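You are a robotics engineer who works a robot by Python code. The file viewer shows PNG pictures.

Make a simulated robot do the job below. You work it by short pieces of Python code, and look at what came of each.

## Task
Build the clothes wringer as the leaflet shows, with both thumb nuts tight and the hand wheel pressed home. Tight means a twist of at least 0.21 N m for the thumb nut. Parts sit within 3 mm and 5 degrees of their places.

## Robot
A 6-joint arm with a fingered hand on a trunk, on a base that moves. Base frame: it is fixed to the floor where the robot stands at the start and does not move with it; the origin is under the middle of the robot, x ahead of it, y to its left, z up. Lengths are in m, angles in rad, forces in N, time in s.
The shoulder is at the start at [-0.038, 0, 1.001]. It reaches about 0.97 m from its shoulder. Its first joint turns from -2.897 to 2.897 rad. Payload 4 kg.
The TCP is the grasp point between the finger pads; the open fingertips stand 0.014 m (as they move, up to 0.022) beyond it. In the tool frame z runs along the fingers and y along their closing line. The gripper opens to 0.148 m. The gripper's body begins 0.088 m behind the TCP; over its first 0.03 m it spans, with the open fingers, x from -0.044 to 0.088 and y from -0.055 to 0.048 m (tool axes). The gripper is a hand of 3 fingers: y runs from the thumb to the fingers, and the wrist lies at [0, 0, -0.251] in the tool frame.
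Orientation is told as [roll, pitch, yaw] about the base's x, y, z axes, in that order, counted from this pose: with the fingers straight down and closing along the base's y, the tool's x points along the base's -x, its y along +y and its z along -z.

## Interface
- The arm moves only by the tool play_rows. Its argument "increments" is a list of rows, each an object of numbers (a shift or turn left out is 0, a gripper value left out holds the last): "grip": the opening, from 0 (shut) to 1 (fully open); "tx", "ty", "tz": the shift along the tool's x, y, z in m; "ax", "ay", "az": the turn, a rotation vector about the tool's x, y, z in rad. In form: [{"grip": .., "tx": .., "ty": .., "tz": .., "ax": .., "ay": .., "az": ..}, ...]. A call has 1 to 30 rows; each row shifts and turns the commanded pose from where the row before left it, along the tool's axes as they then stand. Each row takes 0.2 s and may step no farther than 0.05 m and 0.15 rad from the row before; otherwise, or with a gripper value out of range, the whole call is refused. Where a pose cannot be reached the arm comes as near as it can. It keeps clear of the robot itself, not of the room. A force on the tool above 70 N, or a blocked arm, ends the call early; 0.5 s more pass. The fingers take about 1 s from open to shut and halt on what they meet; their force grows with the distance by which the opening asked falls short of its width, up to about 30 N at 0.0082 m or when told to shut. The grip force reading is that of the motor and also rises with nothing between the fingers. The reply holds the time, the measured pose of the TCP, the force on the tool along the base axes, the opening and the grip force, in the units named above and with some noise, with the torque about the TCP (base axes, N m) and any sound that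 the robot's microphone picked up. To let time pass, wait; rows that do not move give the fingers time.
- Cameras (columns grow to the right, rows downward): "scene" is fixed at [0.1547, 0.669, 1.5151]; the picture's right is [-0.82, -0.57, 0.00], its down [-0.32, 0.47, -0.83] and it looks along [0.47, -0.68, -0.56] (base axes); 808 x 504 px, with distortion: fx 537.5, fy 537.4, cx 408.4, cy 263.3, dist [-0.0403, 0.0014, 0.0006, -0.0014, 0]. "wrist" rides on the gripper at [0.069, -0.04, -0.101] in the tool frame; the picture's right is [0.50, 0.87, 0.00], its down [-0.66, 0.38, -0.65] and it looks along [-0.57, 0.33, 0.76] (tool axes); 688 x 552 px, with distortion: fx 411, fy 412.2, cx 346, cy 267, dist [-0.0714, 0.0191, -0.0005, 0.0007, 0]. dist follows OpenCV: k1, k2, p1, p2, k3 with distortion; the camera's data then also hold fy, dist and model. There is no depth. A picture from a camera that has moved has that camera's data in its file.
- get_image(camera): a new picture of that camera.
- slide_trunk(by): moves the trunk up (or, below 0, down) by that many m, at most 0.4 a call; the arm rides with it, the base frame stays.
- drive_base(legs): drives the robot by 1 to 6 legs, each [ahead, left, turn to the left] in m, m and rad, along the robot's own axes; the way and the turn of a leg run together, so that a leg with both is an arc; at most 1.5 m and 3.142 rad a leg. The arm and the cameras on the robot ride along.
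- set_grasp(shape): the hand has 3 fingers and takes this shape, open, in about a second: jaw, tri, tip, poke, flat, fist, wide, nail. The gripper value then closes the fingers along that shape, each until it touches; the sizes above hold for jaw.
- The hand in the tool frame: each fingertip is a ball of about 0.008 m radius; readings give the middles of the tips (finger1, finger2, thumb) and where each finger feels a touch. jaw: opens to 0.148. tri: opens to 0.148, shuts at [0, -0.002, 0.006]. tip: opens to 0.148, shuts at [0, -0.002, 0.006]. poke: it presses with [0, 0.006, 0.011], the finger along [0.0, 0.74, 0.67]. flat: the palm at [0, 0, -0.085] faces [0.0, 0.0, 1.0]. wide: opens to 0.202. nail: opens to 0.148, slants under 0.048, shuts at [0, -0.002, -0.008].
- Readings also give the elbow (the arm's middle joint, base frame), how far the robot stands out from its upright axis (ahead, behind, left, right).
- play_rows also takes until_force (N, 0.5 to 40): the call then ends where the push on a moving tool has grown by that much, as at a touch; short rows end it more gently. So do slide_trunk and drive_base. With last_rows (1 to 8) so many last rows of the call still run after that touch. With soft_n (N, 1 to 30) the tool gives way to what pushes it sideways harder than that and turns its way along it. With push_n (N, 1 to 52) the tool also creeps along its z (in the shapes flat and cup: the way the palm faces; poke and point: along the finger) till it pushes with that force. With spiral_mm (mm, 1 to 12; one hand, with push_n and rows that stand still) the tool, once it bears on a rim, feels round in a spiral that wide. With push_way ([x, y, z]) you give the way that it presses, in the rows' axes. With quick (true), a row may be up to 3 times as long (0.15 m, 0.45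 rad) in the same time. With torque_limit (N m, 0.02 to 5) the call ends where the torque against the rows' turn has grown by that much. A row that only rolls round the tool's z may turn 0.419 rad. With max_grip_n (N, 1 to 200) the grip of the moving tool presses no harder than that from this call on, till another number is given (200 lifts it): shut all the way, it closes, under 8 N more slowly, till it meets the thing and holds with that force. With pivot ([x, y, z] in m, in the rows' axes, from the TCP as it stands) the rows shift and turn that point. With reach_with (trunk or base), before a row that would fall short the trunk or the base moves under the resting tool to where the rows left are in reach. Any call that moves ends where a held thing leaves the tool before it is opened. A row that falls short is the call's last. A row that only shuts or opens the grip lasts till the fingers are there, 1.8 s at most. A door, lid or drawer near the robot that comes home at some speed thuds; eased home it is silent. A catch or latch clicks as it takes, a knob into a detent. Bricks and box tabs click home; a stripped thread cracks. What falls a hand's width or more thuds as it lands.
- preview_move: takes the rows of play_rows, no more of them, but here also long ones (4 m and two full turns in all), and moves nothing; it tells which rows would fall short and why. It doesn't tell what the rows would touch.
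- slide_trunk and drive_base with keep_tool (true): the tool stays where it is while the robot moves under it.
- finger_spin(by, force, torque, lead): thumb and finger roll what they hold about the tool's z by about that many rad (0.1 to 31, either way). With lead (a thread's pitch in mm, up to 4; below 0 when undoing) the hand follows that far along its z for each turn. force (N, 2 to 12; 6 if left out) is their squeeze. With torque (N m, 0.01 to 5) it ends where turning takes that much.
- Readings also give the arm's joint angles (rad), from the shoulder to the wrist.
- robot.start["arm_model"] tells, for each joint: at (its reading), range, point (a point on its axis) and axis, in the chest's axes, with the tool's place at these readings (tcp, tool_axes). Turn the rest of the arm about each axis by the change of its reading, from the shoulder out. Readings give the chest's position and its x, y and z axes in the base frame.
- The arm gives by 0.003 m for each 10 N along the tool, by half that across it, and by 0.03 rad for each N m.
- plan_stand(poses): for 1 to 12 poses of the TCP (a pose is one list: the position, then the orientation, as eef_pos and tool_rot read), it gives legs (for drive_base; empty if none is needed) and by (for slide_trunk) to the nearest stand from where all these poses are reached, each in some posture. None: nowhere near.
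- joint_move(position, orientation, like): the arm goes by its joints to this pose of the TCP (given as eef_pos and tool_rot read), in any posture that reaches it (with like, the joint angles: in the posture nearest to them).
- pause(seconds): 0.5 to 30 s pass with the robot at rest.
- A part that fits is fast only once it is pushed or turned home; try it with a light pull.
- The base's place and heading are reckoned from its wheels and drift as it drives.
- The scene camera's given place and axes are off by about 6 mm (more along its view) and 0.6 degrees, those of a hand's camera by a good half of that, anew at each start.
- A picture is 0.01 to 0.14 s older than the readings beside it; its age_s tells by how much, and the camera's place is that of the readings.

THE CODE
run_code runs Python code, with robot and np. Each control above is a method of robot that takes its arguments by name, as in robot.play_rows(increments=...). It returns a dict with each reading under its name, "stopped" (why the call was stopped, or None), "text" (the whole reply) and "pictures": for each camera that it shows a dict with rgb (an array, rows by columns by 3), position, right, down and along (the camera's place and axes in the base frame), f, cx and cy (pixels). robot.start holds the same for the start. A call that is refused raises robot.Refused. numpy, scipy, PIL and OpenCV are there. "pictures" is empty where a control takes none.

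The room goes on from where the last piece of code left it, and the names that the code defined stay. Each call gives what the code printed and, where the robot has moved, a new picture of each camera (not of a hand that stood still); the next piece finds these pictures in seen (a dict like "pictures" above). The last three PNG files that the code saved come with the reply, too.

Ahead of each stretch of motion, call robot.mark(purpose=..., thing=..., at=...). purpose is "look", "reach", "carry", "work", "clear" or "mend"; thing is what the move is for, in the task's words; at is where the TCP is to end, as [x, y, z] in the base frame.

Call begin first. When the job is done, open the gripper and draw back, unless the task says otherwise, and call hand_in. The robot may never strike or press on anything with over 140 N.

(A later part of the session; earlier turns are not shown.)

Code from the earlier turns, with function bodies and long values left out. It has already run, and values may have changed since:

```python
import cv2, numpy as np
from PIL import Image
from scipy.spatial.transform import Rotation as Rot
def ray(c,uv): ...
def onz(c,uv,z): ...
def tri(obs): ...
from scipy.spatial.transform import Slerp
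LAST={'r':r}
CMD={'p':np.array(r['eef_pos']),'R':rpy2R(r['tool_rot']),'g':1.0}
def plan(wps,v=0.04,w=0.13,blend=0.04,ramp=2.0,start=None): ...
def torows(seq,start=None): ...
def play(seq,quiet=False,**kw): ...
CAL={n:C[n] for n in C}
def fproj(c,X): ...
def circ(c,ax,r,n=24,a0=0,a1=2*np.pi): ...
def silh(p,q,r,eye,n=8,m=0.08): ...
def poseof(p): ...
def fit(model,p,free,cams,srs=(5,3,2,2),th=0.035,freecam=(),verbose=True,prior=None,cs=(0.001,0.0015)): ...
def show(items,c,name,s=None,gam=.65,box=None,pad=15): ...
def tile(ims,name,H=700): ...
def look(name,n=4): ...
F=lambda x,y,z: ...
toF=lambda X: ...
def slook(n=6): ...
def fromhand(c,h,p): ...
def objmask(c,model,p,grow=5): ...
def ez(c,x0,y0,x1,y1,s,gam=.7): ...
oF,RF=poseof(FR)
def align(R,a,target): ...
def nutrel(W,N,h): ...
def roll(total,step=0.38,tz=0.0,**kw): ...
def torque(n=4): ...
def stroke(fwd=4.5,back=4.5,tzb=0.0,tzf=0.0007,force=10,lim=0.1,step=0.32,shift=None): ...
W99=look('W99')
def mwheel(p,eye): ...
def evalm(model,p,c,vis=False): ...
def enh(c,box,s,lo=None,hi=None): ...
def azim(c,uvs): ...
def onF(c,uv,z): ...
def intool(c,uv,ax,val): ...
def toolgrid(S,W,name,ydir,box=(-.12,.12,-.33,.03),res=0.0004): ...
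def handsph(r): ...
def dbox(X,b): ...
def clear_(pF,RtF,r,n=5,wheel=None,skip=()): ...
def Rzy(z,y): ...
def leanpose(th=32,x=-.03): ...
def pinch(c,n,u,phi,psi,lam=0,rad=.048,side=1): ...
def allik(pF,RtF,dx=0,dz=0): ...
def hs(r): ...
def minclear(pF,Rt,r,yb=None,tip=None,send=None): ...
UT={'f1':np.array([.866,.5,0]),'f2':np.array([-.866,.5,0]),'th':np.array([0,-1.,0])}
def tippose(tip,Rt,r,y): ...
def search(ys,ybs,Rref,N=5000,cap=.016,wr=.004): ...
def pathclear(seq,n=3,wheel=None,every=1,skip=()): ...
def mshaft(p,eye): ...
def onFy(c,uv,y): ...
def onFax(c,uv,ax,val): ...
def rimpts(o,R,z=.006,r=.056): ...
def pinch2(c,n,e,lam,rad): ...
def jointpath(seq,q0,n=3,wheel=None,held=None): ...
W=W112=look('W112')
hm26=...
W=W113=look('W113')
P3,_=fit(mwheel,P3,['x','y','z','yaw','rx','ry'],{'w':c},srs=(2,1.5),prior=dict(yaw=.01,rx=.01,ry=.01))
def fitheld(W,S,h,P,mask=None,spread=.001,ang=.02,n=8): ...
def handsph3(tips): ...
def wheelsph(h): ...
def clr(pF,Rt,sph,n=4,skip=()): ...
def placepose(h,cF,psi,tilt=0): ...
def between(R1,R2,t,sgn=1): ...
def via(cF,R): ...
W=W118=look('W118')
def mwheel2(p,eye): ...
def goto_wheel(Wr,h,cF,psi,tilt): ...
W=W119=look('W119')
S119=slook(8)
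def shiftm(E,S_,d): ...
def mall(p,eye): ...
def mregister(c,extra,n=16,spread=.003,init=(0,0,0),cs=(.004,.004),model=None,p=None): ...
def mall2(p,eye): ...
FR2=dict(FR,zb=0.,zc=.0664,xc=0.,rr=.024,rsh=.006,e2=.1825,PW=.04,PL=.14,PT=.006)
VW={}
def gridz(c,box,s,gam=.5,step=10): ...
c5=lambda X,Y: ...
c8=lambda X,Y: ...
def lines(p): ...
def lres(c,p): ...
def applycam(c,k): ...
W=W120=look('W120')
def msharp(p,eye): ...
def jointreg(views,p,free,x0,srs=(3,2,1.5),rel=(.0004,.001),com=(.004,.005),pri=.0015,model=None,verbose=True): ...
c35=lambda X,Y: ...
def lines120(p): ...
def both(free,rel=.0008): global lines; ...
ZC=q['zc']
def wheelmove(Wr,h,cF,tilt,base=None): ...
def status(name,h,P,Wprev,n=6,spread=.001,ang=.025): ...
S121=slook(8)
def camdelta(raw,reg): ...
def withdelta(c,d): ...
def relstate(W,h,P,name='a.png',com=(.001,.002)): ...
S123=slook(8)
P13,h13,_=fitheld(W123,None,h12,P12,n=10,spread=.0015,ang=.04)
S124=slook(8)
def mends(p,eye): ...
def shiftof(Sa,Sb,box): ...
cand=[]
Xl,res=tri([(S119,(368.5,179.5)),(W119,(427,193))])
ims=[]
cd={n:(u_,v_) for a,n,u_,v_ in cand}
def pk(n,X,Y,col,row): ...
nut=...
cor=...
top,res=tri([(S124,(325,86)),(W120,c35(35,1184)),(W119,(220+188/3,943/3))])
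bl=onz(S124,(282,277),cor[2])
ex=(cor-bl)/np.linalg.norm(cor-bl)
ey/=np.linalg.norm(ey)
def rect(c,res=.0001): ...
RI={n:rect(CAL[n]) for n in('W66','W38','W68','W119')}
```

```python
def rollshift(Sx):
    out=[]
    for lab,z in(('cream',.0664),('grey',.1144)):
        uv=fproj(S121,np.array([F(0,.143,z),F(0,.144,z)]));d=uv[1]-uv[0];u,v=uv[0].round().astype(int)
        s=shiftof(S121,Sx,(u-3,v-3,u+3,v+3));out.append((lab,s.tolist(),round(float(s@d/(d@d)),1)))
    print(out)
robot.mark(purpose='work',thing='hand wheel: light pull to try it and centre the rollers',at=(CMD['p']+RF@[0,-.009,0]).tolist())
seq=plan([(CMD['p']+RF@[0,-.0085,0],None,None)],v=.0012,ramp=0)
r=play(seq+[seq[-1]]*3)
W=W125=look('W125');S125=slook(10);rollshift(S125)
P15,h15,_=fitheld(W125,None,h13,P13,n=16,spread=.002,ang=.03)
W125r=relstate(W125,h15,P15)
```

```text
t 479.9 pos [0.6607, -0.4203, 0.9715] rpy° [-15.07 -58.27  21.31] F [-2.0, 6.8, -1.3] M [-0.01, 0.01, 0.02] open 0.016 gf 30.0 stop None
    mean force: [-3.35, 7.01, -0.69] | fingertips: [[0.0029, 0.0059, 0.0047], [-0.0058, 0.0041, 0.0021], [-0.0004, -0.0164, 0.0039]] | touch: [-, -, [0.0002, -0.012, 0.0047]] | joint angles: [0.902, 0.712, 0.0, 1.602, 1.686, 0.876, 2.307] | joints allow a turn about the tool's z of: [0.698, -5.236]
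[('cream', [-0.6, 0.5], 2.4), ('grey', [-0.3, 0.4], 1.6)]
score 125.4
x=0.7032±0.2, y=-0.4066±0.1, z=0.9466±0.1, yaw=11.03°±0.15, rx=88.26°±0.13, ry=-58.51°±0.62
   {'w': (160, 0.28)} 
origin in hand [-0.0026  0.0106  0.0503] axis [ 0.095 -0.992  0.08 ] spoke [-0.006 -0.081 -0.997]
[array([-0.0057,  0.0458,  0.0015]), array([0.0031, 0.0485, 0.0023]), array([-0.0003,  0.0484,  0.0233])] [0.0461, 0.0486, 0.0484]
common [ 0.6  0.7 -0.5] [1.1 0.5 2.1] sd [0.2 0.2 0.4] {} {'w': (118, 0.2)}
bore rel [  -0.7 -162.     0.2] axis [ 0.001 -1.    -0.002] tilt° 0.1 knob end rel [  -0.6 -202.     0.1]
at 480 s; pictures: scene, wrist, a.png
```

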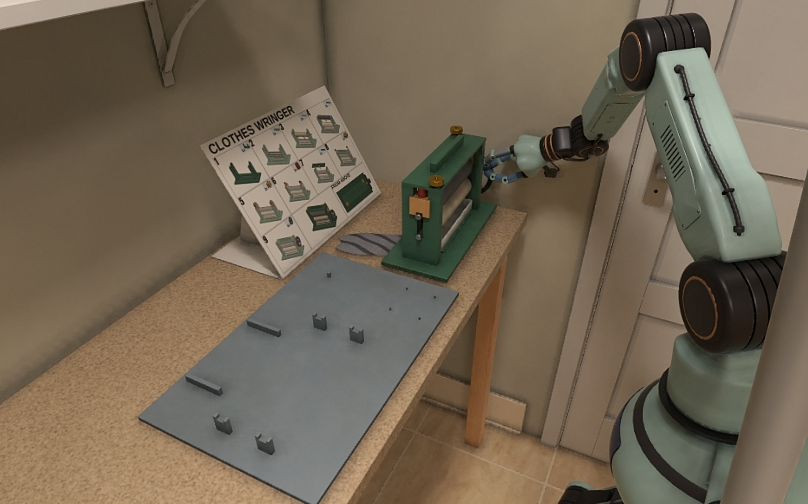

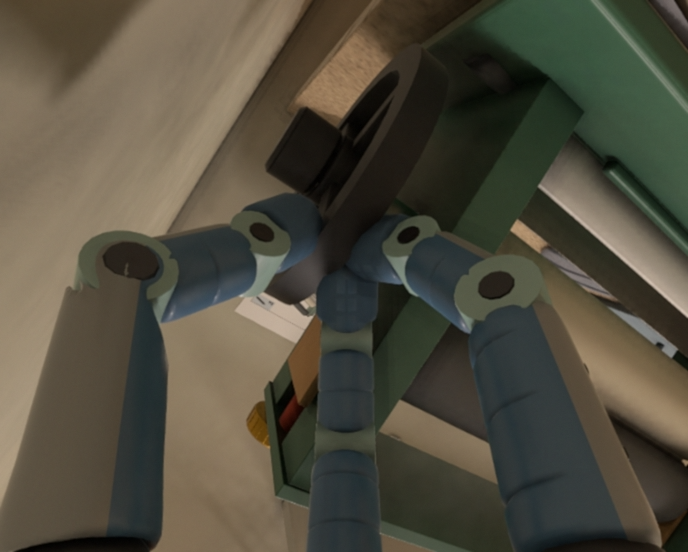

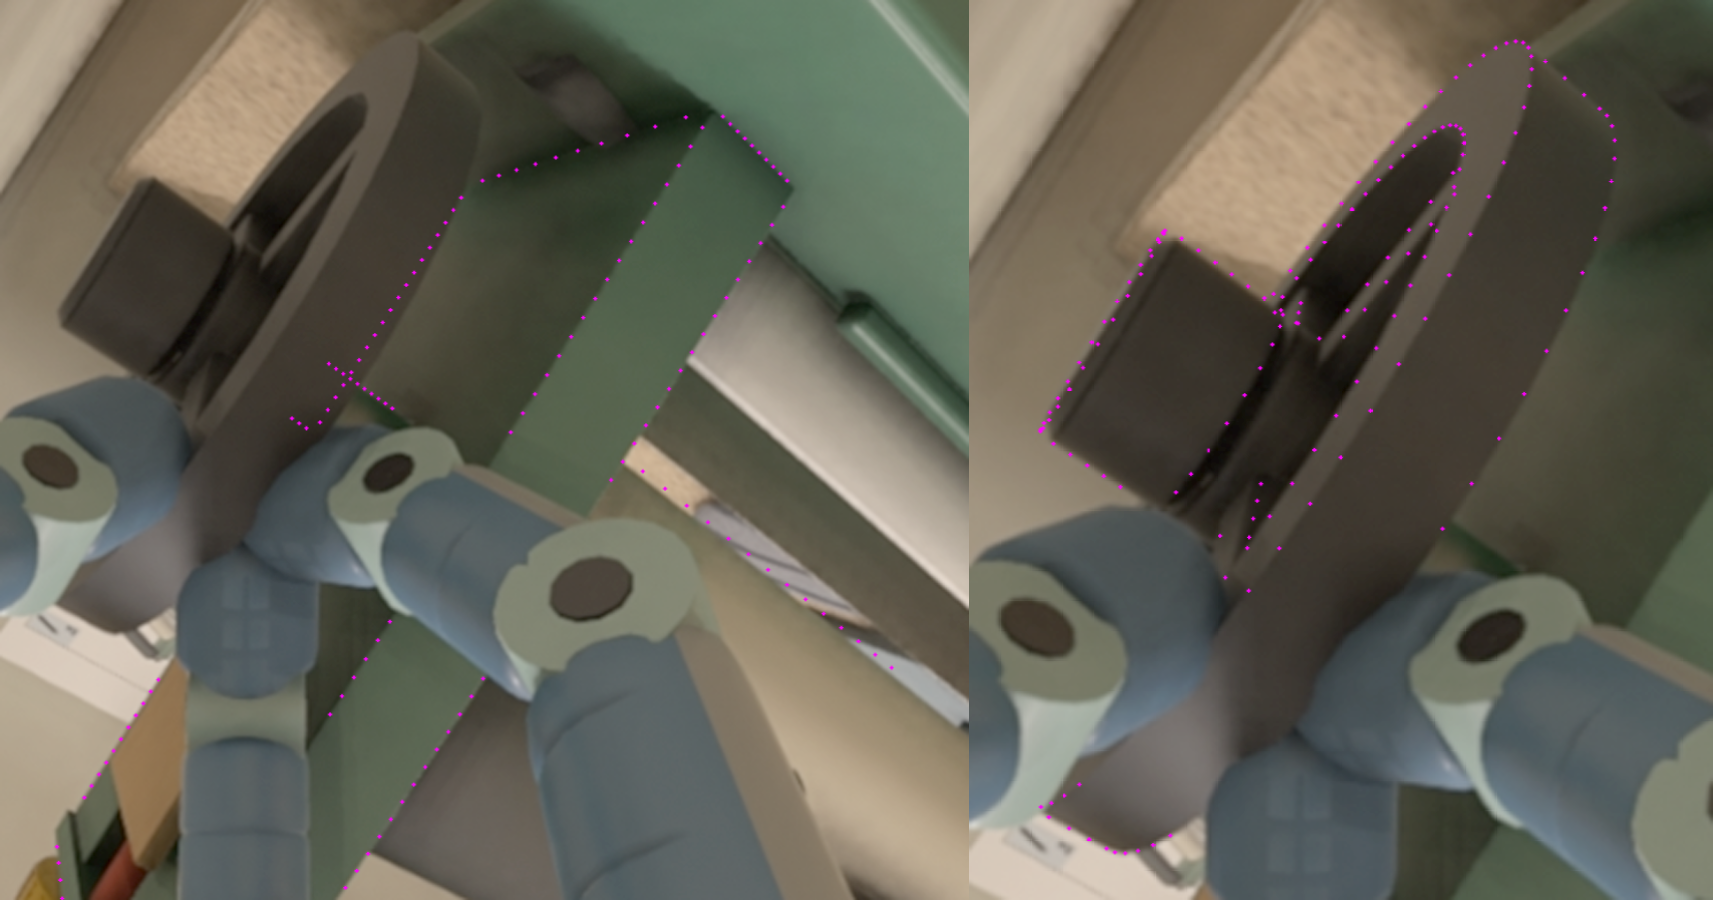

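```python
seq=plan([(CMD['p']+RF@[.0008,-.0045,0],None,None)],v=.001,ramp=0)
r=play(seq+[seq[-1]]*3)
W=W126=look('W126');S126=slook(10);rollshift(S126)
P16,h16,_=fitheld(W126,None,h15,P15,n=16,spread=.002,ang=.03)
W126r=relstate(W126,h16,P16)
```

```text
t 481.6 pos [0.6633, -0.4264, 0.9704] rpy° [-15.18 -58.33  21.14] F [-1.0, 0.3, 0.0] M [0.01, 0.04, 0.04] open 0.016 gf 29.6 stop None
    mean force: [-0.95, 0.6, -0.02] | fingertips: [[0.0032, 0.0047, 0.004], [-0.0058, 0.0041, 0.0021], [-0.0003, -0.0166, 0.0041]] | touch: [-, -, [-0.0006, -0.0126, 0.0038]] | joint angles: [0.908, 0.723, 0.0, 1.578, 1.674, 0.874, 2.325] | joints allow a turn about the tool's z of: [0.698, -5.236] | heard: pop
[('cream', [-0.7, 0.5], 2.6), ('grey', [-0.2, 0.4], 1.4)]
score 126.5
x=0.7057±0.2, y=-0.4132±0.1, z=0.9452±0.1, yaw=10.54°±0.14, rx=89.19°±0.13, ry=-57.44°±0.69
   {'w': (160, 0.3)} 
origin in hand [-0.0019  0.0109  0.05  ] axis [ 0.097 -0.991  0.093] spoke [-0.023 -0.096 -0.995]
[array([-0.006 ,  0.0463,  0.0023]), array([0.003 , 0.0484, 0.0019]), array([-0.0005,  0.0483,  0.0231])] [0.0467, 0.0485, 0.0483]
common [-0.2  1.   0.4] [-0.3  0.  -0.5] sd [0.2 0.2 0.3] {} {'w': (137, 0.24)}
bore rel [   0.  -169.1   -0.5] axis [ 0.004 -1.    -0.008] tilt° 0.5 knob end rel [   0.2 -209.1   -0.8]
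at 482 s; pictures: scene, wrist, a.png
```

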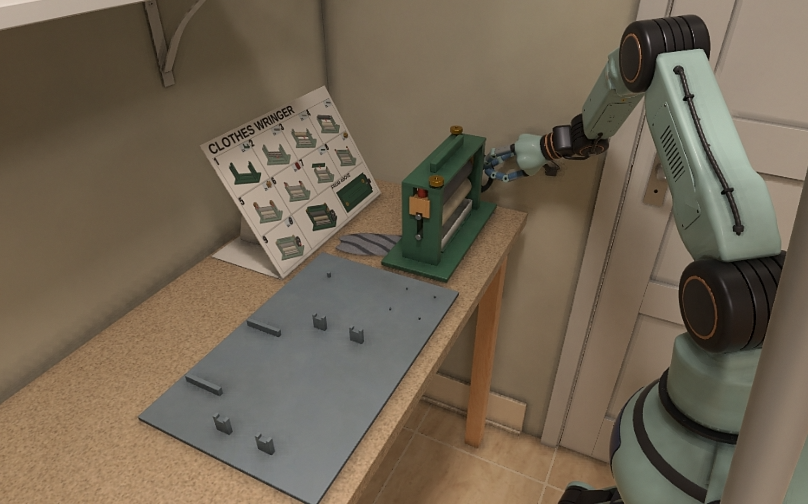

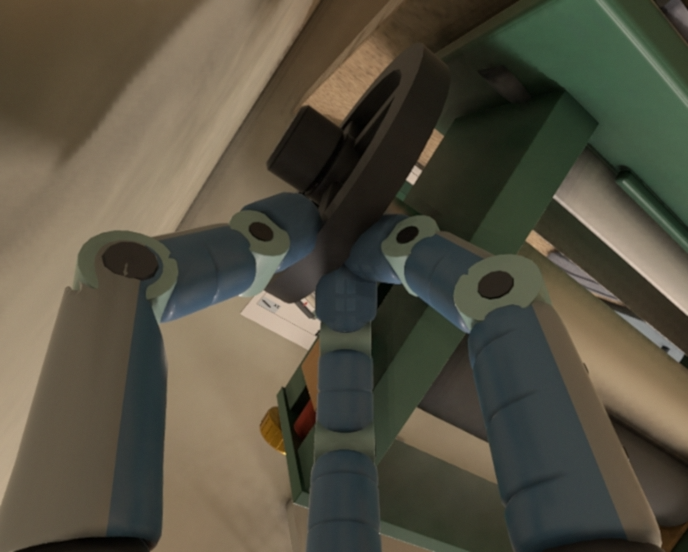

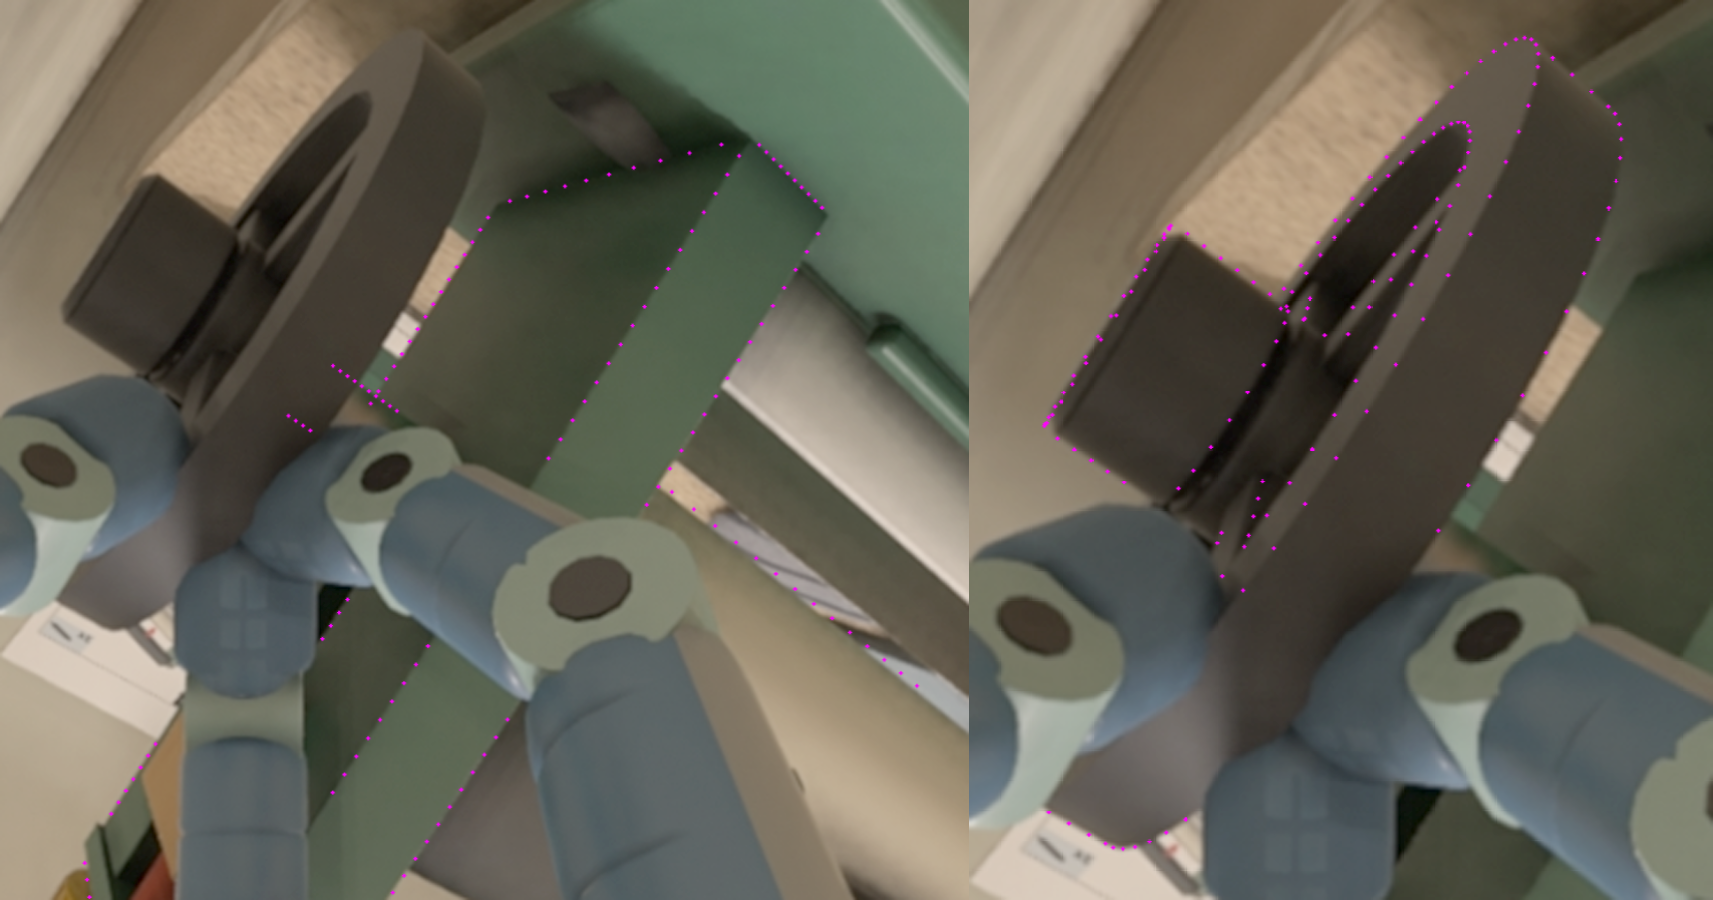

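```python
robot.mark(purpose='mend',thing='hand wheel: press it home again',at=(CMD['p']+RF@[0,.008,0]).tolist())
seq=plan([(CMD['p']+RF@[-.0006,.0125,0.0003],None,None)],v=.0013,ramp=0)
r=play(seq+[seq[-1]]*2,until_force=5)
W=W127=look('W127');S127=slook(10);rollshift(S127)
P17,h17,_=fitheld(W127,None,h16,P16,n=16,spread=.002,ang=.03)
W127r=relstate(W127,h17,P17)
```

```text
t 484.3 pos [0.6599, -0.4187, 0.9717] rpy° [-15.18 -58.33  21.14] F [1.3, -2.3, -0.6] M [-0.02, 0.03, 0.03] open 0.0159 gf 29.9 stop stopped in row 11: the force on the tool changed by as much as was asked; the commanded pose now lies on the row's line, as far along as the tool got
    fingertips: [[0.0032, 0.0047, 0.004], [-0.0058, 0.0041, 0.0021], [-0.0003, -0.0166, 0.0041]] | touch: [-, -, [-0.0001, -0.0134, 0.0041]] | joint angles: [0.901, 0.703, 0.0, 1.614, 1.695, 0.871, 2.3] | joints allow a turn about the tool's z of: [0.698, -5.236] | heard: snap | stopped in row 11: the force on the tool changed by as much as was asked; the commanded pose now lies on the row's line, as far along as the tool got
[('cream', [-0.6, 0.5], 2.4), ('grey', [-0.3, 0.4], 1.6)]
score 128.4
x=0.7032±0.2, y=-0.4065±0.1, z=0.9462±0.1, yaw=10.61°±0.14, rx=88.50°±0.13, ry=-57.43°±0.60
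   {'w': (156, 0.25)} 
origin in hand [-0.002   0.0099  0.0505] axis [ 0.093 -0.992  0.082] spoke [-0.024 -0.085 -0.996]
[array([-0.0062,  0.0467,  0.0018]), array([0.0028, 0.0488, 0.0014]), array([-0.0008,  0.0485,  0.0226])] [0.0471, 0.0489, 0.0485]
common [ 0.7  0.5 -0.2] [-1.6 -0.9  2.6] sd [0.2 0.2 0.4] {} {'w': (122, 0.32)}
bore rel [  -0.6 -162.     0.1] axis [-0.002 -1.    -0.   ] tilt° 0.1 knob end rel [  -0.6 -202.     0. ]
at 484 s; pictures: scene, wrist, a.png
```

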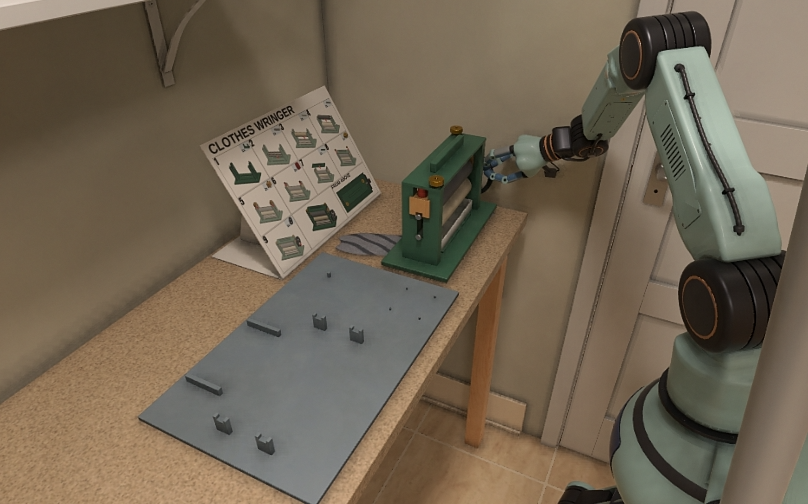

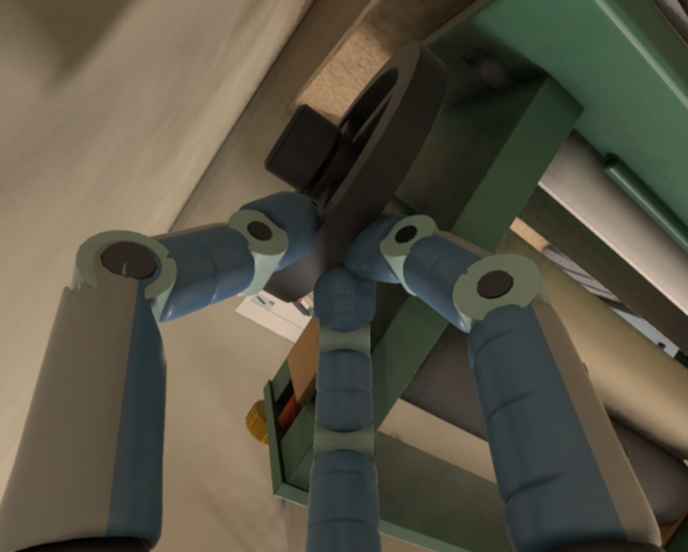

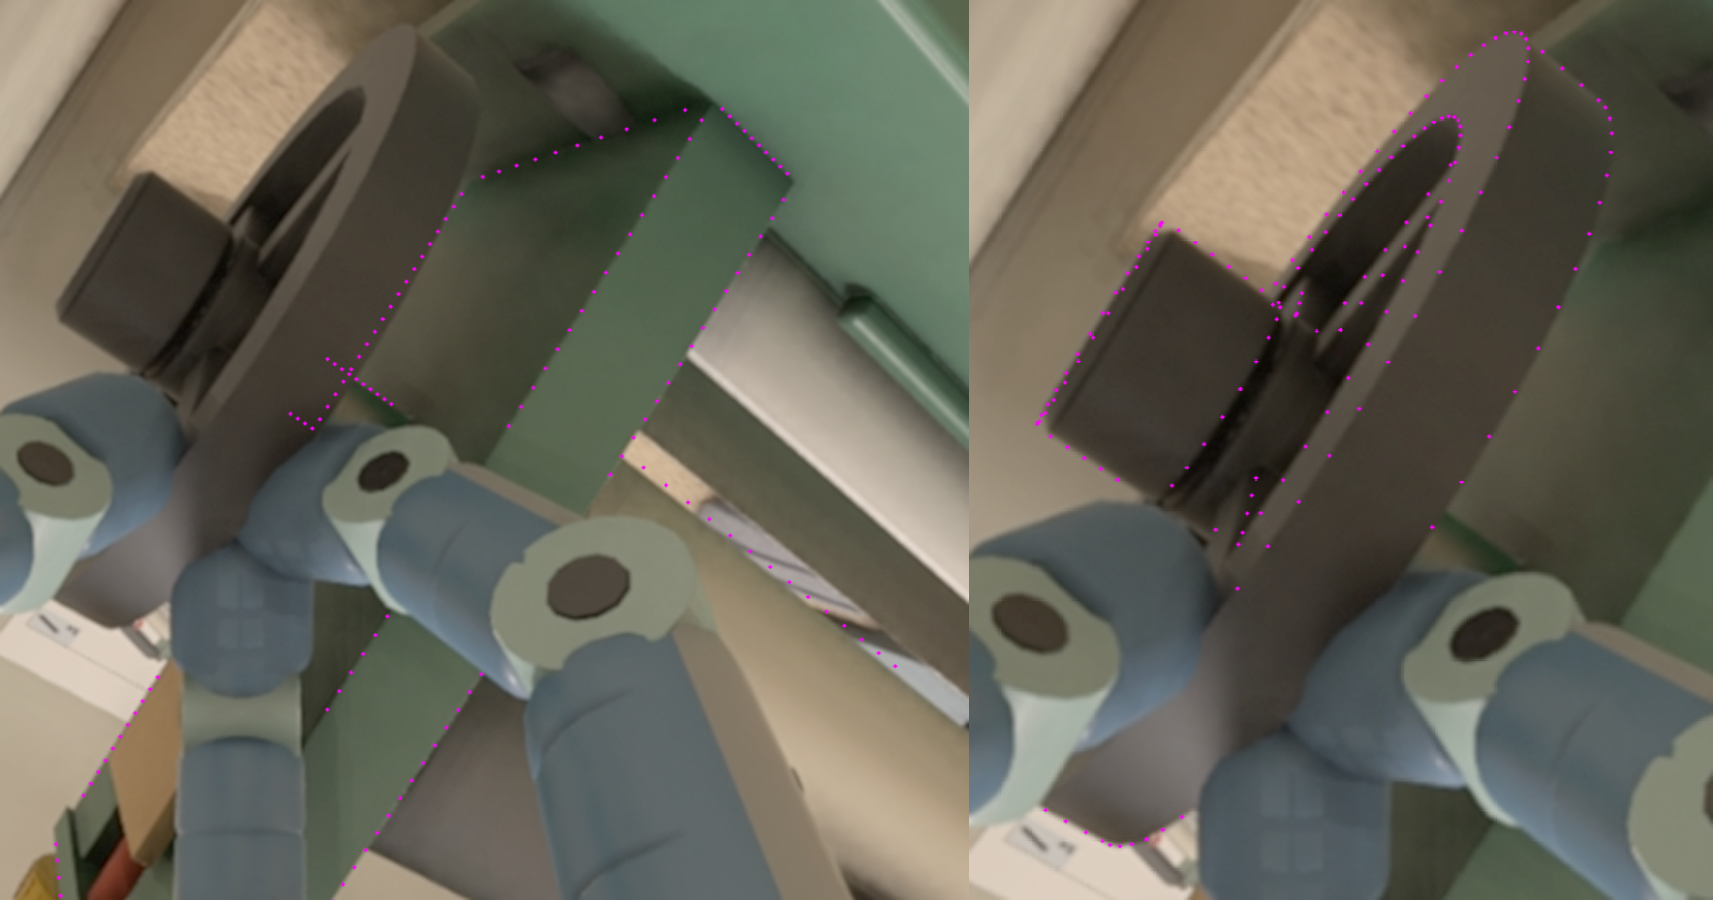

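```python
DEL=camdelta(W127,W127r);tpF,tRF=toF(W127r['tool'][0]),RF.T@W127r['tool'][1];print(tpF.round(4),tRF.round(3))
oWh,RWh=poseof(fromhand(W127r,h17,P17));WHF=(toF(oWh),RF.T@RWh)
for g_ in(.14,.17,.2):
    for dy in(0,-.001,-.002): print(g_,dy,clear_(tpF+[0,dy,0],tRF,.008+.074*g_,4,wheel=WHF))
rad=tpF-WHF[0];rad[1]=0;rad/=np.linalg.norm(rad);print(rad)
zt=np.array([.12,-.83,-.54]);zt/=np.linalg.norm(zt);lead=np.array([0,-1.,0]);lead-=zt*(lead@zt);lead/=np.linalg.norm(lead)
OPT={}
for tip in UT:
    u=UT[tip];Rt=np.c_[lead,np.cross(zt,lead),zt]@np.c_[u,np.cross([0,0,1.],u),[0,0,1.]].T
    p_=np.array([0,.1505,ZC])-Rt@(u*.008+[0,0,.006]);OPT[tip]=(p_,Rt);print(tip,p_.round(3),'cam',(p_+Rt@[.069,-.04,-.101]).round(3),clear_(p_,Rt,.008,3),allik(p_,Rt))
```

```text
[-0.0451 -0.1678  0.0898] [[-0.517  0.025  0.856]
 [-0.091  0.992 -0.084]
 [-0.851 -0.122 -0.511]]
0.14 0 wheel/thtip:-1 upR/f2m:3 blkR/f2tip:11 wall/cam:13
0.14 -0.001 wheel/f1tip:-2 upR/f2m:4 blkR/f2tip:11 wall/cam:12
0.14 -0.002 wheel/f1tip:-3 upR/f2m:5 wall/cam:11 blkR/f2tip:12
0.17 0 wheel/f1tip:0 upR/f2m:2 blkR/f2tip:9 wall/thspur:13
0.17 -0.001 wheel/f1tip:-1 upR/f2m:3 blkR/f2tip:9 wall/thspur:12
0.17 -0.002 wheel/f1tip:-2 upR/f2m:4 blkR/f2tip:10 wall/thspur:11
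0.2 0 wheel/f1tip:1 upR/f2m:1 blkR/f2tip:7 wall/thspur:12
0.2 -0.001 wheel/f1tip:0 upR/f2m:2 blkR/f2tip:8 wall/thspur:11
0.2 -0.002 wheel/f1tip:-1 upR/f2m:2 blkR/f2tip:8 wall/thspur:10
[-0.8694  0.      0.4942]
f1 [0.001 0.16  0.061] cam [0.049 0.222 0.163] upL/f1tip:4 blkL/f1m:14 rolls/f1tip:32 [[-0.23, 0.61, 0.0, 1.81, -1.33, 1.09, -2.48], [-0.23, 0.61, 0.0, 1.81, 1.81, -1.09, 0.66]]
f2 [0.001 0.16  0.061] cam [0.003 0.288 0.051] upL/f2tip:4 blkL/f2m:14 rolls/f2tip:32 [[-0.23, 0.61, 0.0, 1.81, -1.33, 1.09, 1.71], [-0.23, 0.61, 0.0, 1.81, 1.81, -1.09, -1.43]]
th [0.001 0.16  0.061] cam [-0.086  0.222  0.133] upL/thtip:4 blkL/thm:14 rolls/thtip:32 [[-0.23, 0.61, 0.0, 1.81, -1.33, 1.09, -0.39], [-0.23, 0.61, 0.0, 1.81, 1.81, -1.09, 2.75]]
at 484 s; pictures: none, as the robot has not moved
```

```python
p0=CMD['p'].copy();R0c=CMD['R'].copy();dirw=RF@np.array([-.93,0,.37])
tgt=p0+dirw*.055+RF@[0,.004,0]
robot.mark(purpose='clear',thing='hand wheel',at=tgt.tolist())
seq=[(p0+RF@[0,-.001,0],R0c,.18),(p0+RF@[0,-.001,0],R0c,.18)]+plan([(p0+dirw*.02+RF@[0,-.001,0],None,None),(tgt,None,None)],v=.011,blend=.01,start=(p0+RF@[0,-.001,0],R0c,.18))
r=play(seq+[seq[-1]])
W=W128=look('W128');S128=slook(12);rollshift(S128)
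```

```text
t 486.7 pos [0.609, -0.4223, 0.9921] rpy° [-15.3  -58.33  21.2 ] F [-0.1, 0.3, -0.1] M [0.0, 0.01, 0.01] open 0.026 gf 0.0 stop None
    fingertips: [[0.0185, 0.0097, 0.0053], [-0.0182, 0.0107, 0.0057], [0.0004, -0.0206, 0.0056]] | joint angles: [0.986, 0.623, 0.0, 1.728, 1.656, 0.937, 2.265] | joints allow a turn about the tool's z of: [0.698, -5.236]
[('cream', [-0.7, 0.5], 2.6), ('grey', [-0.3, 0.4], 1.6)]
at 487 s; pictures: scene, wrist
```

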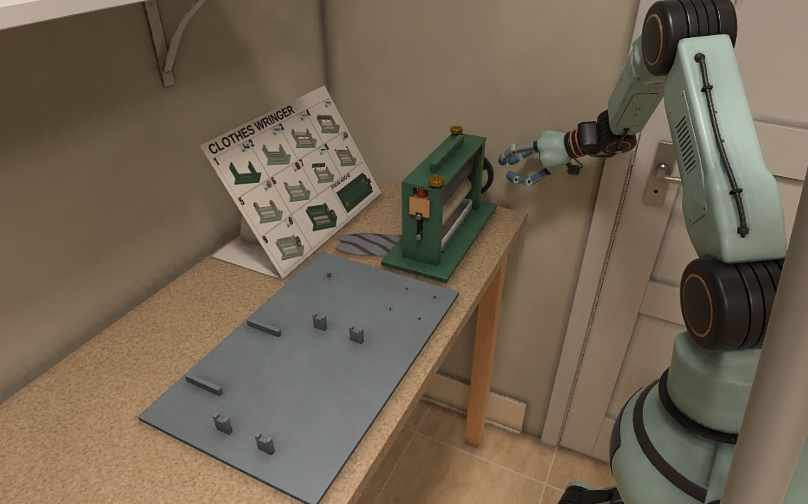

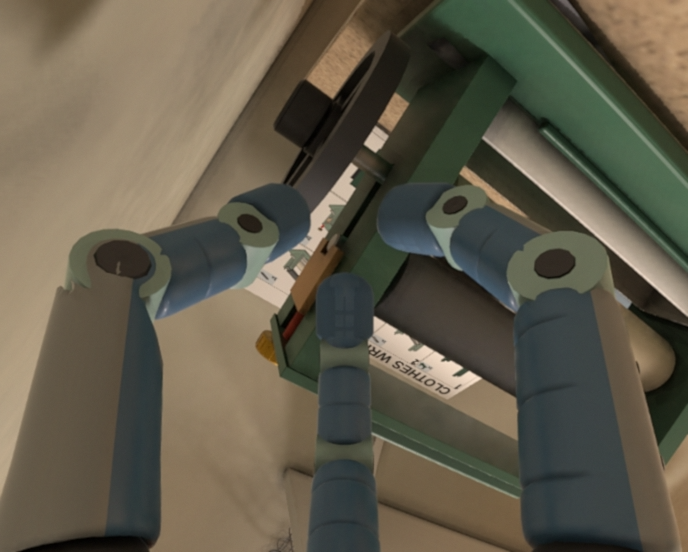

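```python
def mrolls(p,eye):
    E,S_=mall2(p,eye);zc,rr=p['zc'],p['rr'];E=[e for e in E if np.abs(e[0][:,0]).max()>.035 and e[0][:,2].min()>.001]
    S_=[s for s in S_ if not(s[0]=='c' and abs(s[3]-(rr-.0002))<1e-6)]
    for z,y in((zc,p['yc']),(zc+2*rr,p['yg'])):
        S_.append(('c',(0,y-p['L']+.0003,z),(0,y+p['L']-.0003,z),rr-.001));E+=silh((0,-.1,z),(0,.1,z),rr,eye,20,.02)
        for k in(1,-1):
            e=circ((0,y+k*p['L'],z),(0,1,0),rr-.0008,90);E.append(e)
    return E,S_
FQ2=dict(FR2,zc=.0648,H=.172,rr=.0243,yc=0.,yg=.001,L=.11)
V3={n:VW[n] for n in('102','112','117')};V3['113']=dict(withdelta(W113,camdelta(W112,VW['112'])),mask=hm26|objmask(W113,mwheel,P3,4))
FQ3,V3r=fit(mrolls,FQ2,['yc','yg','L','zc'],V3,srs=(4,3,2,1.5),freecam=tuple(V3),cs=(.0015,.002))
tile([show([(mrolls,FQ3)],V3r['102'],None,box=(440,230,600,520),s=4),show([(mrolls,FQ3)],V3r['112'],None,box=(400,0,580,200),s=5),show([(mrolls,FQ3)],V3r['117'],None,box=(440,0,640,260),s=4)],'a.png',900)
```

```text
yc=0.0006±0.1, yg=0.0009±0.1, L=0.1100±0.0, zc=0.0650±0.8
   {'102': (135, 0.21), '112': (95, 0.22), '117': (140, 0.41), '113': (102, 0.29)} [-0.1  0.  -0.7 -0.1  0.1 -0.3  0.9  0.4  1.  -0.2 -0.3 -0.2 -0.2  0.3  1.2 -1.3 -0.6 -2.6  5.5  1.3 -1.4  2.1 -0.2  1. ]
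at 487 s; pictures: a.png
```

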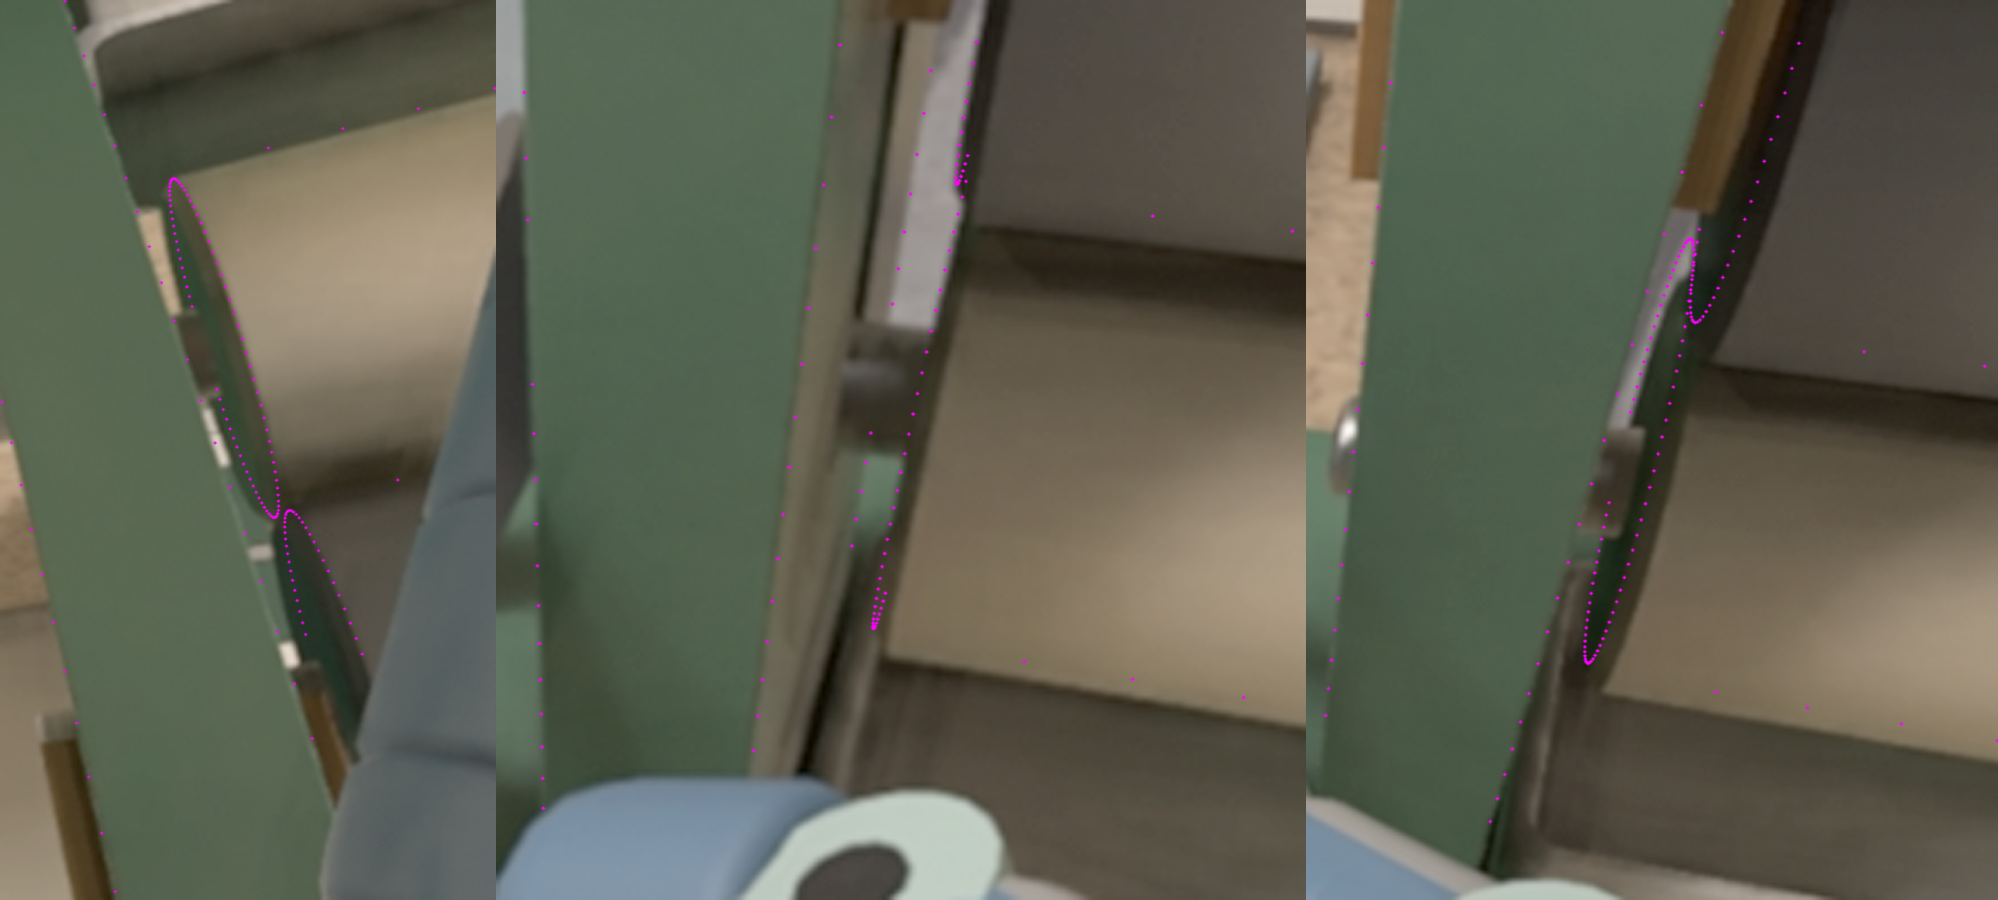

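```python
pe,Re=OPT['f2'];cands=[]
for s in(.5,-.5):
    R_=Re@Rot.from_rotvec([0,0,s]).as_matrix();cands.append((allik(pe,R_)[0][6],R_));print(s,allik(pe,R_))
Re=max(cands,key=lambda t:t[0])[1]
tipv=np.array([-.007,.004,.006]);pe=np.array([0,.1525,.0655])-Re@tipv
pn,Rn=toF(CMD['p']),RF.T@CMD['R']
zm=np.array([.28,-.15,-.95]);zm/=np.linalg.norm(zm)
Rsw=align(Rn,np.array([0,0,1.]),zm);Rsw2=align(Rsw,np.array([0,0,1.]),Re[:,2]);a=Rot.from_matrix(Rsw2.T@Re).as_rotvec()[2];print('roll',np.degrees(a))
if a>0: a-=2*np.pi
Rm=Rsw@Rot.from_rotvec([0,0,a*.5]).as_matrix()
R1=Slerp([0,1],Rot.from_matrix([Rn,Rm]))(.3).as_matrix();R3=Slerp([0,1],Rot.from_matrix([Rm,Re]))(.55).as_matrix()
wps=[(F(-.125,-.1,.15),RF@R1,.1),(F(-.125,.08,.17),RF@Rm,0.0),(F(-.085,.205,.125),RF@R3,0.0),(F(*(pe+[0,.016,.004])),RF@Re,0.0)]
seq=plan(wps,v=.035,w=.14,blend=.04);jointpath(seq,LAST['r']['joint angles'],n=3,wheel=WHF)
print(robot.preview_move(increments=torows(seq[:30]))['text'])
```

```text
0.5 [[-0.23, 0.61, 0.0, 1.81, 1.81, -1.09, -0.93], [-0.23, 0.61, 0.0, 1.81, -1.33, 1.09, 2.21]]
-0.5 [[-0.23, 0.61, 0.0, 1.81, -1.33, 1.09, 1.21], [-0.23, 0.61, 0.0, 1.81, 1.81, -1.09, -1.93]]
roll 89.35812724758081
0 [-0.1   -0.159  0.113] [0.99 0.62 1.73 1.63 0.94 2.25] dq 0.02  wall/cam:18 casing/wrist:27 upR/f2tip:38
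1 [-0.103 -0.152  0.118] [0.99 0.6  1.73 1.58 0.95 2.21] dq 0.05  wall/cam:17 casing/wrist:28 upR/f2tip:41
2 [-0.108 -0.14   0.125] [0.99 0.57 1.73 1.49 0.96 2.16] dq 0.09  wall/cam:17 casing/wrist:29 upR/f2tip:48
3 [-0.113 -0.128  0.133] [1.   0.54 1.73 1.41 0.98 2.1 ] dq 0.08  wall/cam:19 casing/wrist:32 upR/f2tip:55
4 [-0.118 -0.116  0.14 ] [0.99 0.51 1.74 1.32 0.98 2.04] dq 0.08  wall/cam:22 casing/wrist:36 upR/thtip:59
5 [-0.123 -0.103  0.147] [0.98 0.47 1.74 1.25 0.99 1.98] dq 0.08  wall/cam:27 casing/wrist:42 upR/thtip:62
6 [-0.125 -0.09   0.151] [0.97 0.44 1.75 1.17 0.98 1.92] dq 0.07  wall/cam:36 casing/wrist:51 plate/thtip:66
7 [-0.125 -0.075  0.153] [0.94 0.41 1.77 1.11 0.96 1.86] dq 0.07  wall/cam:49 casing/wrist:63 plate/thtip:65
8 [-0.125 -0.06   0.154] [0.91 0.37 1.78 1.04 0.94 1.8 ] dq 0.07  wall/cam:63 plate/thtip:65 casing/wrist:77
9 [-0.125 -0.045  0.156] [0.88 0.34 1.8  0.97 0.92 1.75] dq 0.07  plate/thtip:64 wall/cam:80 rolls/thtip:81
10 [-0.125 -0.03   0.158] [0.84 0.3  1.83 0.9  0.89 1.7 ] dq 0.07  plate/thd:64 rolls/thtip:82 handle/thspur:92
11 [-0.125 -0.016  0.159] [0.8  0.26 1.85 0.82 0.85 1.66] dq 0.07  plate/thm:63 rolls/thtip:82 handle/thspur:89
12 [-0.125 -0.001  0.161] [0.76 0.22 1.88 0.74 0.81 1.62] dq 0.08  plate/thm:62 rolls/thtip:83 handle/thspur:87
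13 [-0.125  0.014  0.163] [0.71 0.19 1.9  0.66 0.77 1.6 ] dq 0.08  plate/thm:62 rolls/thtip:84 handle/thspur:86
14 [-0.125  0.029  0.164] [0.66 0.15 1.93 0.57 0.73 1.59] dq 0.09  plate/thm:62 nutL/thspur:82 rolls/thtip:85
15 [-0.125  0.044  0.166] [0.6  0.11 1.96 0.47 0.69 1.59] dq 0.1  plate/thm:62 nutL/thspur:67 upL/thspur:79
16 [-0.125  0.059  0.168] [0.54 0.08 1.99 0.35 0.65 1.6 ] dq 0.11  nutL/thspur:57 plate/thm:63 upL/thspur:69
17 [-0.125  0.073  0.169] [0.48 0.05 2.03 0.23 0.62 1.63] dq 0.13  nutL/thspur:54 plate/thm:63 upL/thspur:64
18 [-0.122  0.087  0.167] [0.41 0.04 2.03 0.09 0.62 1.68] dq 0.14  nutL/thspur:52 upL/thspur:60 plate/thspur:60
19 [-0.119  0.1    0.163] [ 0.34  0.05  2.02 -0.05  0.65  1.72] dq 0.13  nutL/thspur:48 plate/thspur:55 upL/thspur:56
20 [-0.114  0.113  0.158] [ 0.27  0.07  2.   -0.17  0.69  1.76] dq 0.12  nutL/thm:49 plate/thm:54 upL/thm:54
21 [-0.11   0.126  0.153] [ 0.2   0.09  1.99 -0.28  0.73  1.78] dq 0.11  nutL/f1m:37 plate/f1m:44 upL/f1m:45
22 [-0.106  0.139  0.149] [ 0.13  0.11  1.98 -0.38  0.78  1.79] dq 0.1  nutL/f1spur:24 upL/f1spur:33 plate/f1spur:33
23 [-0.102  0.152  0.144] [ 0.06  0.14  1.97 -0.47  0.83  1.79] dq 0.09  nutL/f1spur:13 plate/f1spur:21 upL/f1spur:21
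24 [-0.098  0.165  0.139] [-0.    0.17  1.95 -0.54  0.88  1.79] dq 0.08  nutL/f1spur:12 plate/f1spur:18 upL/f1spur:19
25 [-0.094  0.178  0.135] [-0.07  0.2   1.94 -0.62  0.93  1.77] dq 0.07  nutL/f1spur:28 plate/f1spur:32 upL/f1spur:34
26 [-0.089  0.191  0.13 ] [-0.13  0.24  1.93 -0.68  0.98  1.74] dq 0.06  nutL/f1m:48 plate/f1m:51 upL/f1m:52
27 [-0.084  0.2    0.124] [-0.17  0.28  1.92 -0.74  1.02  1.7 ] dq 0.06  upL/f1tip:60 blkL/f1m:63 nutL/f1m:64
28 [-0.075  0.202  0.118] [-0.2   0.32  1.89 -0.8   1.05  1.65] dq 0.06  upL/f1tip:57 blkL/f1tip:63 nutL/f2m:65
29 [-0.065  0.198  0.11 ] [-0.22  0.37  1.87 -0.87  1.07  1.58] dq 0.07  upL/f2tip:50 blkL/f1tip:54 nutL/f2m:55
30 [-0.054  0.195  0.103] [-0.23  0.42  1.85 -0.94  1.09  1.52] dq 0.07  upL/f2tip:42 nutL/f2spur:46 blkL/f2tip:47
31 [-0.044  0.191  0.095] [-0.24  0.46  1.84 -1.01  1.1   1.45] dq 0.07  upL/f2tip:36 blkL/f2tip:38 nutL/f2spur:42
32 [-0.033  0.188  0.088] [-0.25  0.5   1.83 -1.08  1.11  1.39] dq 0.07  blkL/f2tip:32 upL/f2tip:32 nutL/f2spur:44
33 [-0.023  0.184  0.08 ] [-0.26  0.54  1.82 -1.16  1.11  1.33] dq 0.08  upL/f2tip:28 blkL/f2d:29 plate/f2spur:48
34 [-0.012  0.181  0.073] [-0.26  0.57  1.82 -1.24  1.11  1.27] dq 0.08  upL/f2tip:25 blkL/f2d:30 mat/cam:52
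35 [-0.006  0.178  0.068] [-0.26  0.59  1.82 -1.29  1.11  1.23] dq 0.05  upL/f2tip:23 blkL/f2d:30 mat/cam:45
36 [-0.003  0.177  0.066] [-0.26  0.6   1.82 -1.31  1.11  1.21] dq 0.02  upL/f2tip:23 blkL/f2m:31 mat/cam:42
every row is in reach
fingertips at the last pose, as now bent (base frame): [[0.604, -0.06, 0.98], [0.577, -0.08, 0.994], [0.569, -0.054, 0.971]]
at 487 s; pictures: scene, wrist
```

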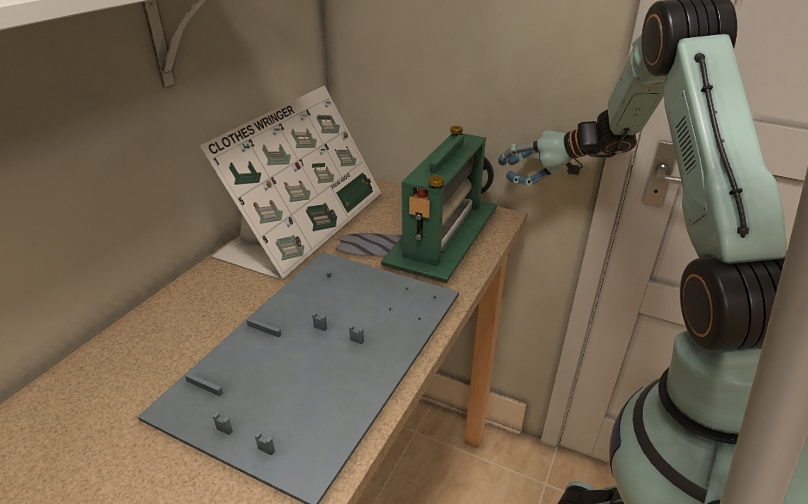

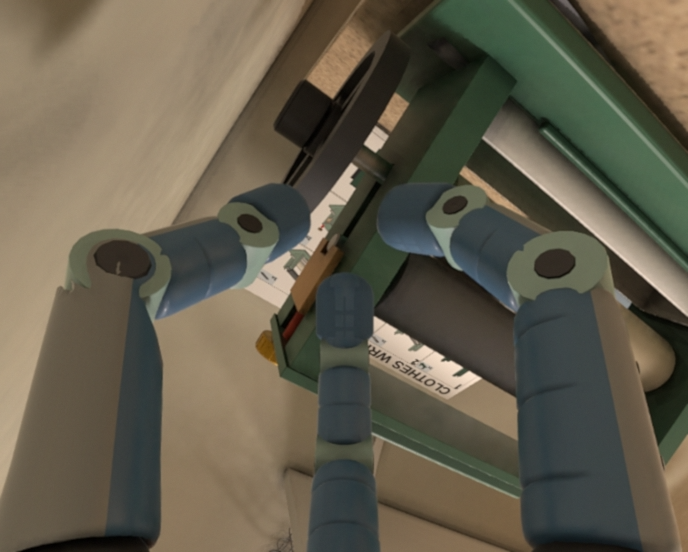

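```python
Re=OPT['f2'][1]@Rot.from_rotvec([0,0,.45]).as_matrix();pe=np.array([0,.1525,.0655])-Re@tipv
a=Rot.from_matrix(Rsw2.T@Re).as_rotvec()[2]
if a>0: a-=2*np.pi
print(np.degrees(a))
Rm=Rsw@Rot.from_rotvec([0,0,a*.5]).as_matrix()
R1=Slerp([0,1],Rot.from_matrix([Rn,Rm]))(.25).as_matrix();R3=Slerp([0,1],Rot.from_matrix([Rm,Re]))(.5).as_matrix()
wps=[(F(-.128,-.1,.15),RF@R1,None),(F(-.14,.08,.17),RF@Rm,None),(F(-.105,.215,.125),RF@R3,None),(F(*(pe+[0,.018,.002])),RF@Re,None)]
seq=plan(wps,v=.035,w=.14,blend=.04);jointpath(seq[::2],LAST['r']['joint angles'],n=2,wheel=WHF);print(len(seq))
mins=min(float(clear_(toF(p_),RF.T@R_,.021,1,wheel=WHF).split(':')[1]) for p_,R_,g_ in seq);print(mins)
if mins>=10:
    robot.mark(purpose='mend',thing='cream roller: push it back to the middle from its left end',at=F(*pe).tolist())
    r=play(seq[:29],quiet=True);r=play(seq[29:]+[seq[-1]]) if not r['stopped'] else r
    W=W129=look('W129');S129=slook(12)
```

```text
-216.210882214991
0 [-0.101 -0.158  0.114] [0.99 0.61 1.73 1.63 0.94 2.25] dq 0.03  wall/cam:20 casing/wrist:29
1 [-0.114 -0.129  0.132] [0.99 0.53 1.77 1.47 0.94 2.18] dq 0.16  wall/cam:29 casing/cam:40
2 [-0.127 -0.095  0.149] [0.98 0.42 1.82 1.29 0.93 2.09] dq 0.18  wall/cam:46 casing/cam:53
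3 [-0.131 -0.061  0.154] [0.92 0.34 1.86 1.13 0.88 2.  ] dq 0.16  plate/thtip:67 wall/cam:70
4 [-0.133 -0.028  0.158] [0.85 0.26 1.91 0.96 0.82 1.94] dq 0.17  plate/thtip:66 rolls/thtip:85
5 [-0.135  0.006  0.162] [0.76 0.17 1.96 0.77 0.74 1.91] dq 0.19  plate/thtip:66 rolls/thtip:86
6 [-0.137  0.04   0.166] [0.64 0.09 2.01 0.54 0.66 1.95] dq 0.23  plate/thd:66 rolls/thtip:88
7 [-0.139  0.073  0.168] [0.5  0.02 2.07 0.25 0.6  2.06] dq 0.29  nutL/thspur:58 plate/thm:65
8 [-0.132  0.11   0.16 ] [ 0.32  0.01  2.09 -0.11  0.61  2.27] dq 0.36  nutL/thspur:41 plate/thspur:50
9 [-0.123  0.147  0.148] [ 0.13  0.05  2.08 -0.42  0.69  2.45] dq 0.31  nutL/cam:53 plate/thm:59
10 [-0.113  0.184  0.135] [-0.06  0.11  2.07 -0.64  0.81  2.55] dq 0.22  nutL/f1spur:43 plate/f1spur:50
11 [-0.098  0.21   0.122] [-0.19  0.21  2.03 -0.79  0.93  2.55] dq 0.15  nutL/f1spur:48 plate/f1spur:52
12 [-0.07   0.203  0.106] [-0.23  0.34  1.95 -0.93  1.    2.44] dq 0.14  upL/f1tip:45 blkL/f1tip:47
13 [-0.039  0.194  0.089] [-0.25  0.46  1.87 -1.07  1.06  2.33] dq 0.15  blkL/f1tip:34 upL/f1tip:37
14 [-0.009  0.184  0.073] [-0.27  0.57  1.82 -1.23  1.11  2.2 ] dq 0.16  upL/f2tip:23 blkL/f2tip:28
15 [0.004 0.18  0.066] [-0.27  0.61  1.79 -1.3   1.12  2.15] dq 0.07  upL/f2tip:18 blkL/f2d:26
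31
18.0
t 494.2 pos [0.6549, -0.0686, 0.9433] rpy° [  56.26  -16.16 -151.72] F [0.0, 0.7, 0.5] M [0.01, -0.04, 0.01] open 0.026 gf 0.2 stop None
    fingertips: [[0.0185, 0.0097, 0.0053], [-0.0182, 0.0107, 0.0057], [0.0004, -0.0206, 0.0056]] | joint angles: [-0.265, 0.613, 0.0, 1.789, -1.293, 1.119, 2.138] | joints allow a turn about the tool's z of: [0.873, -5.061]
at 494 s; pictures: scene, wrist
```

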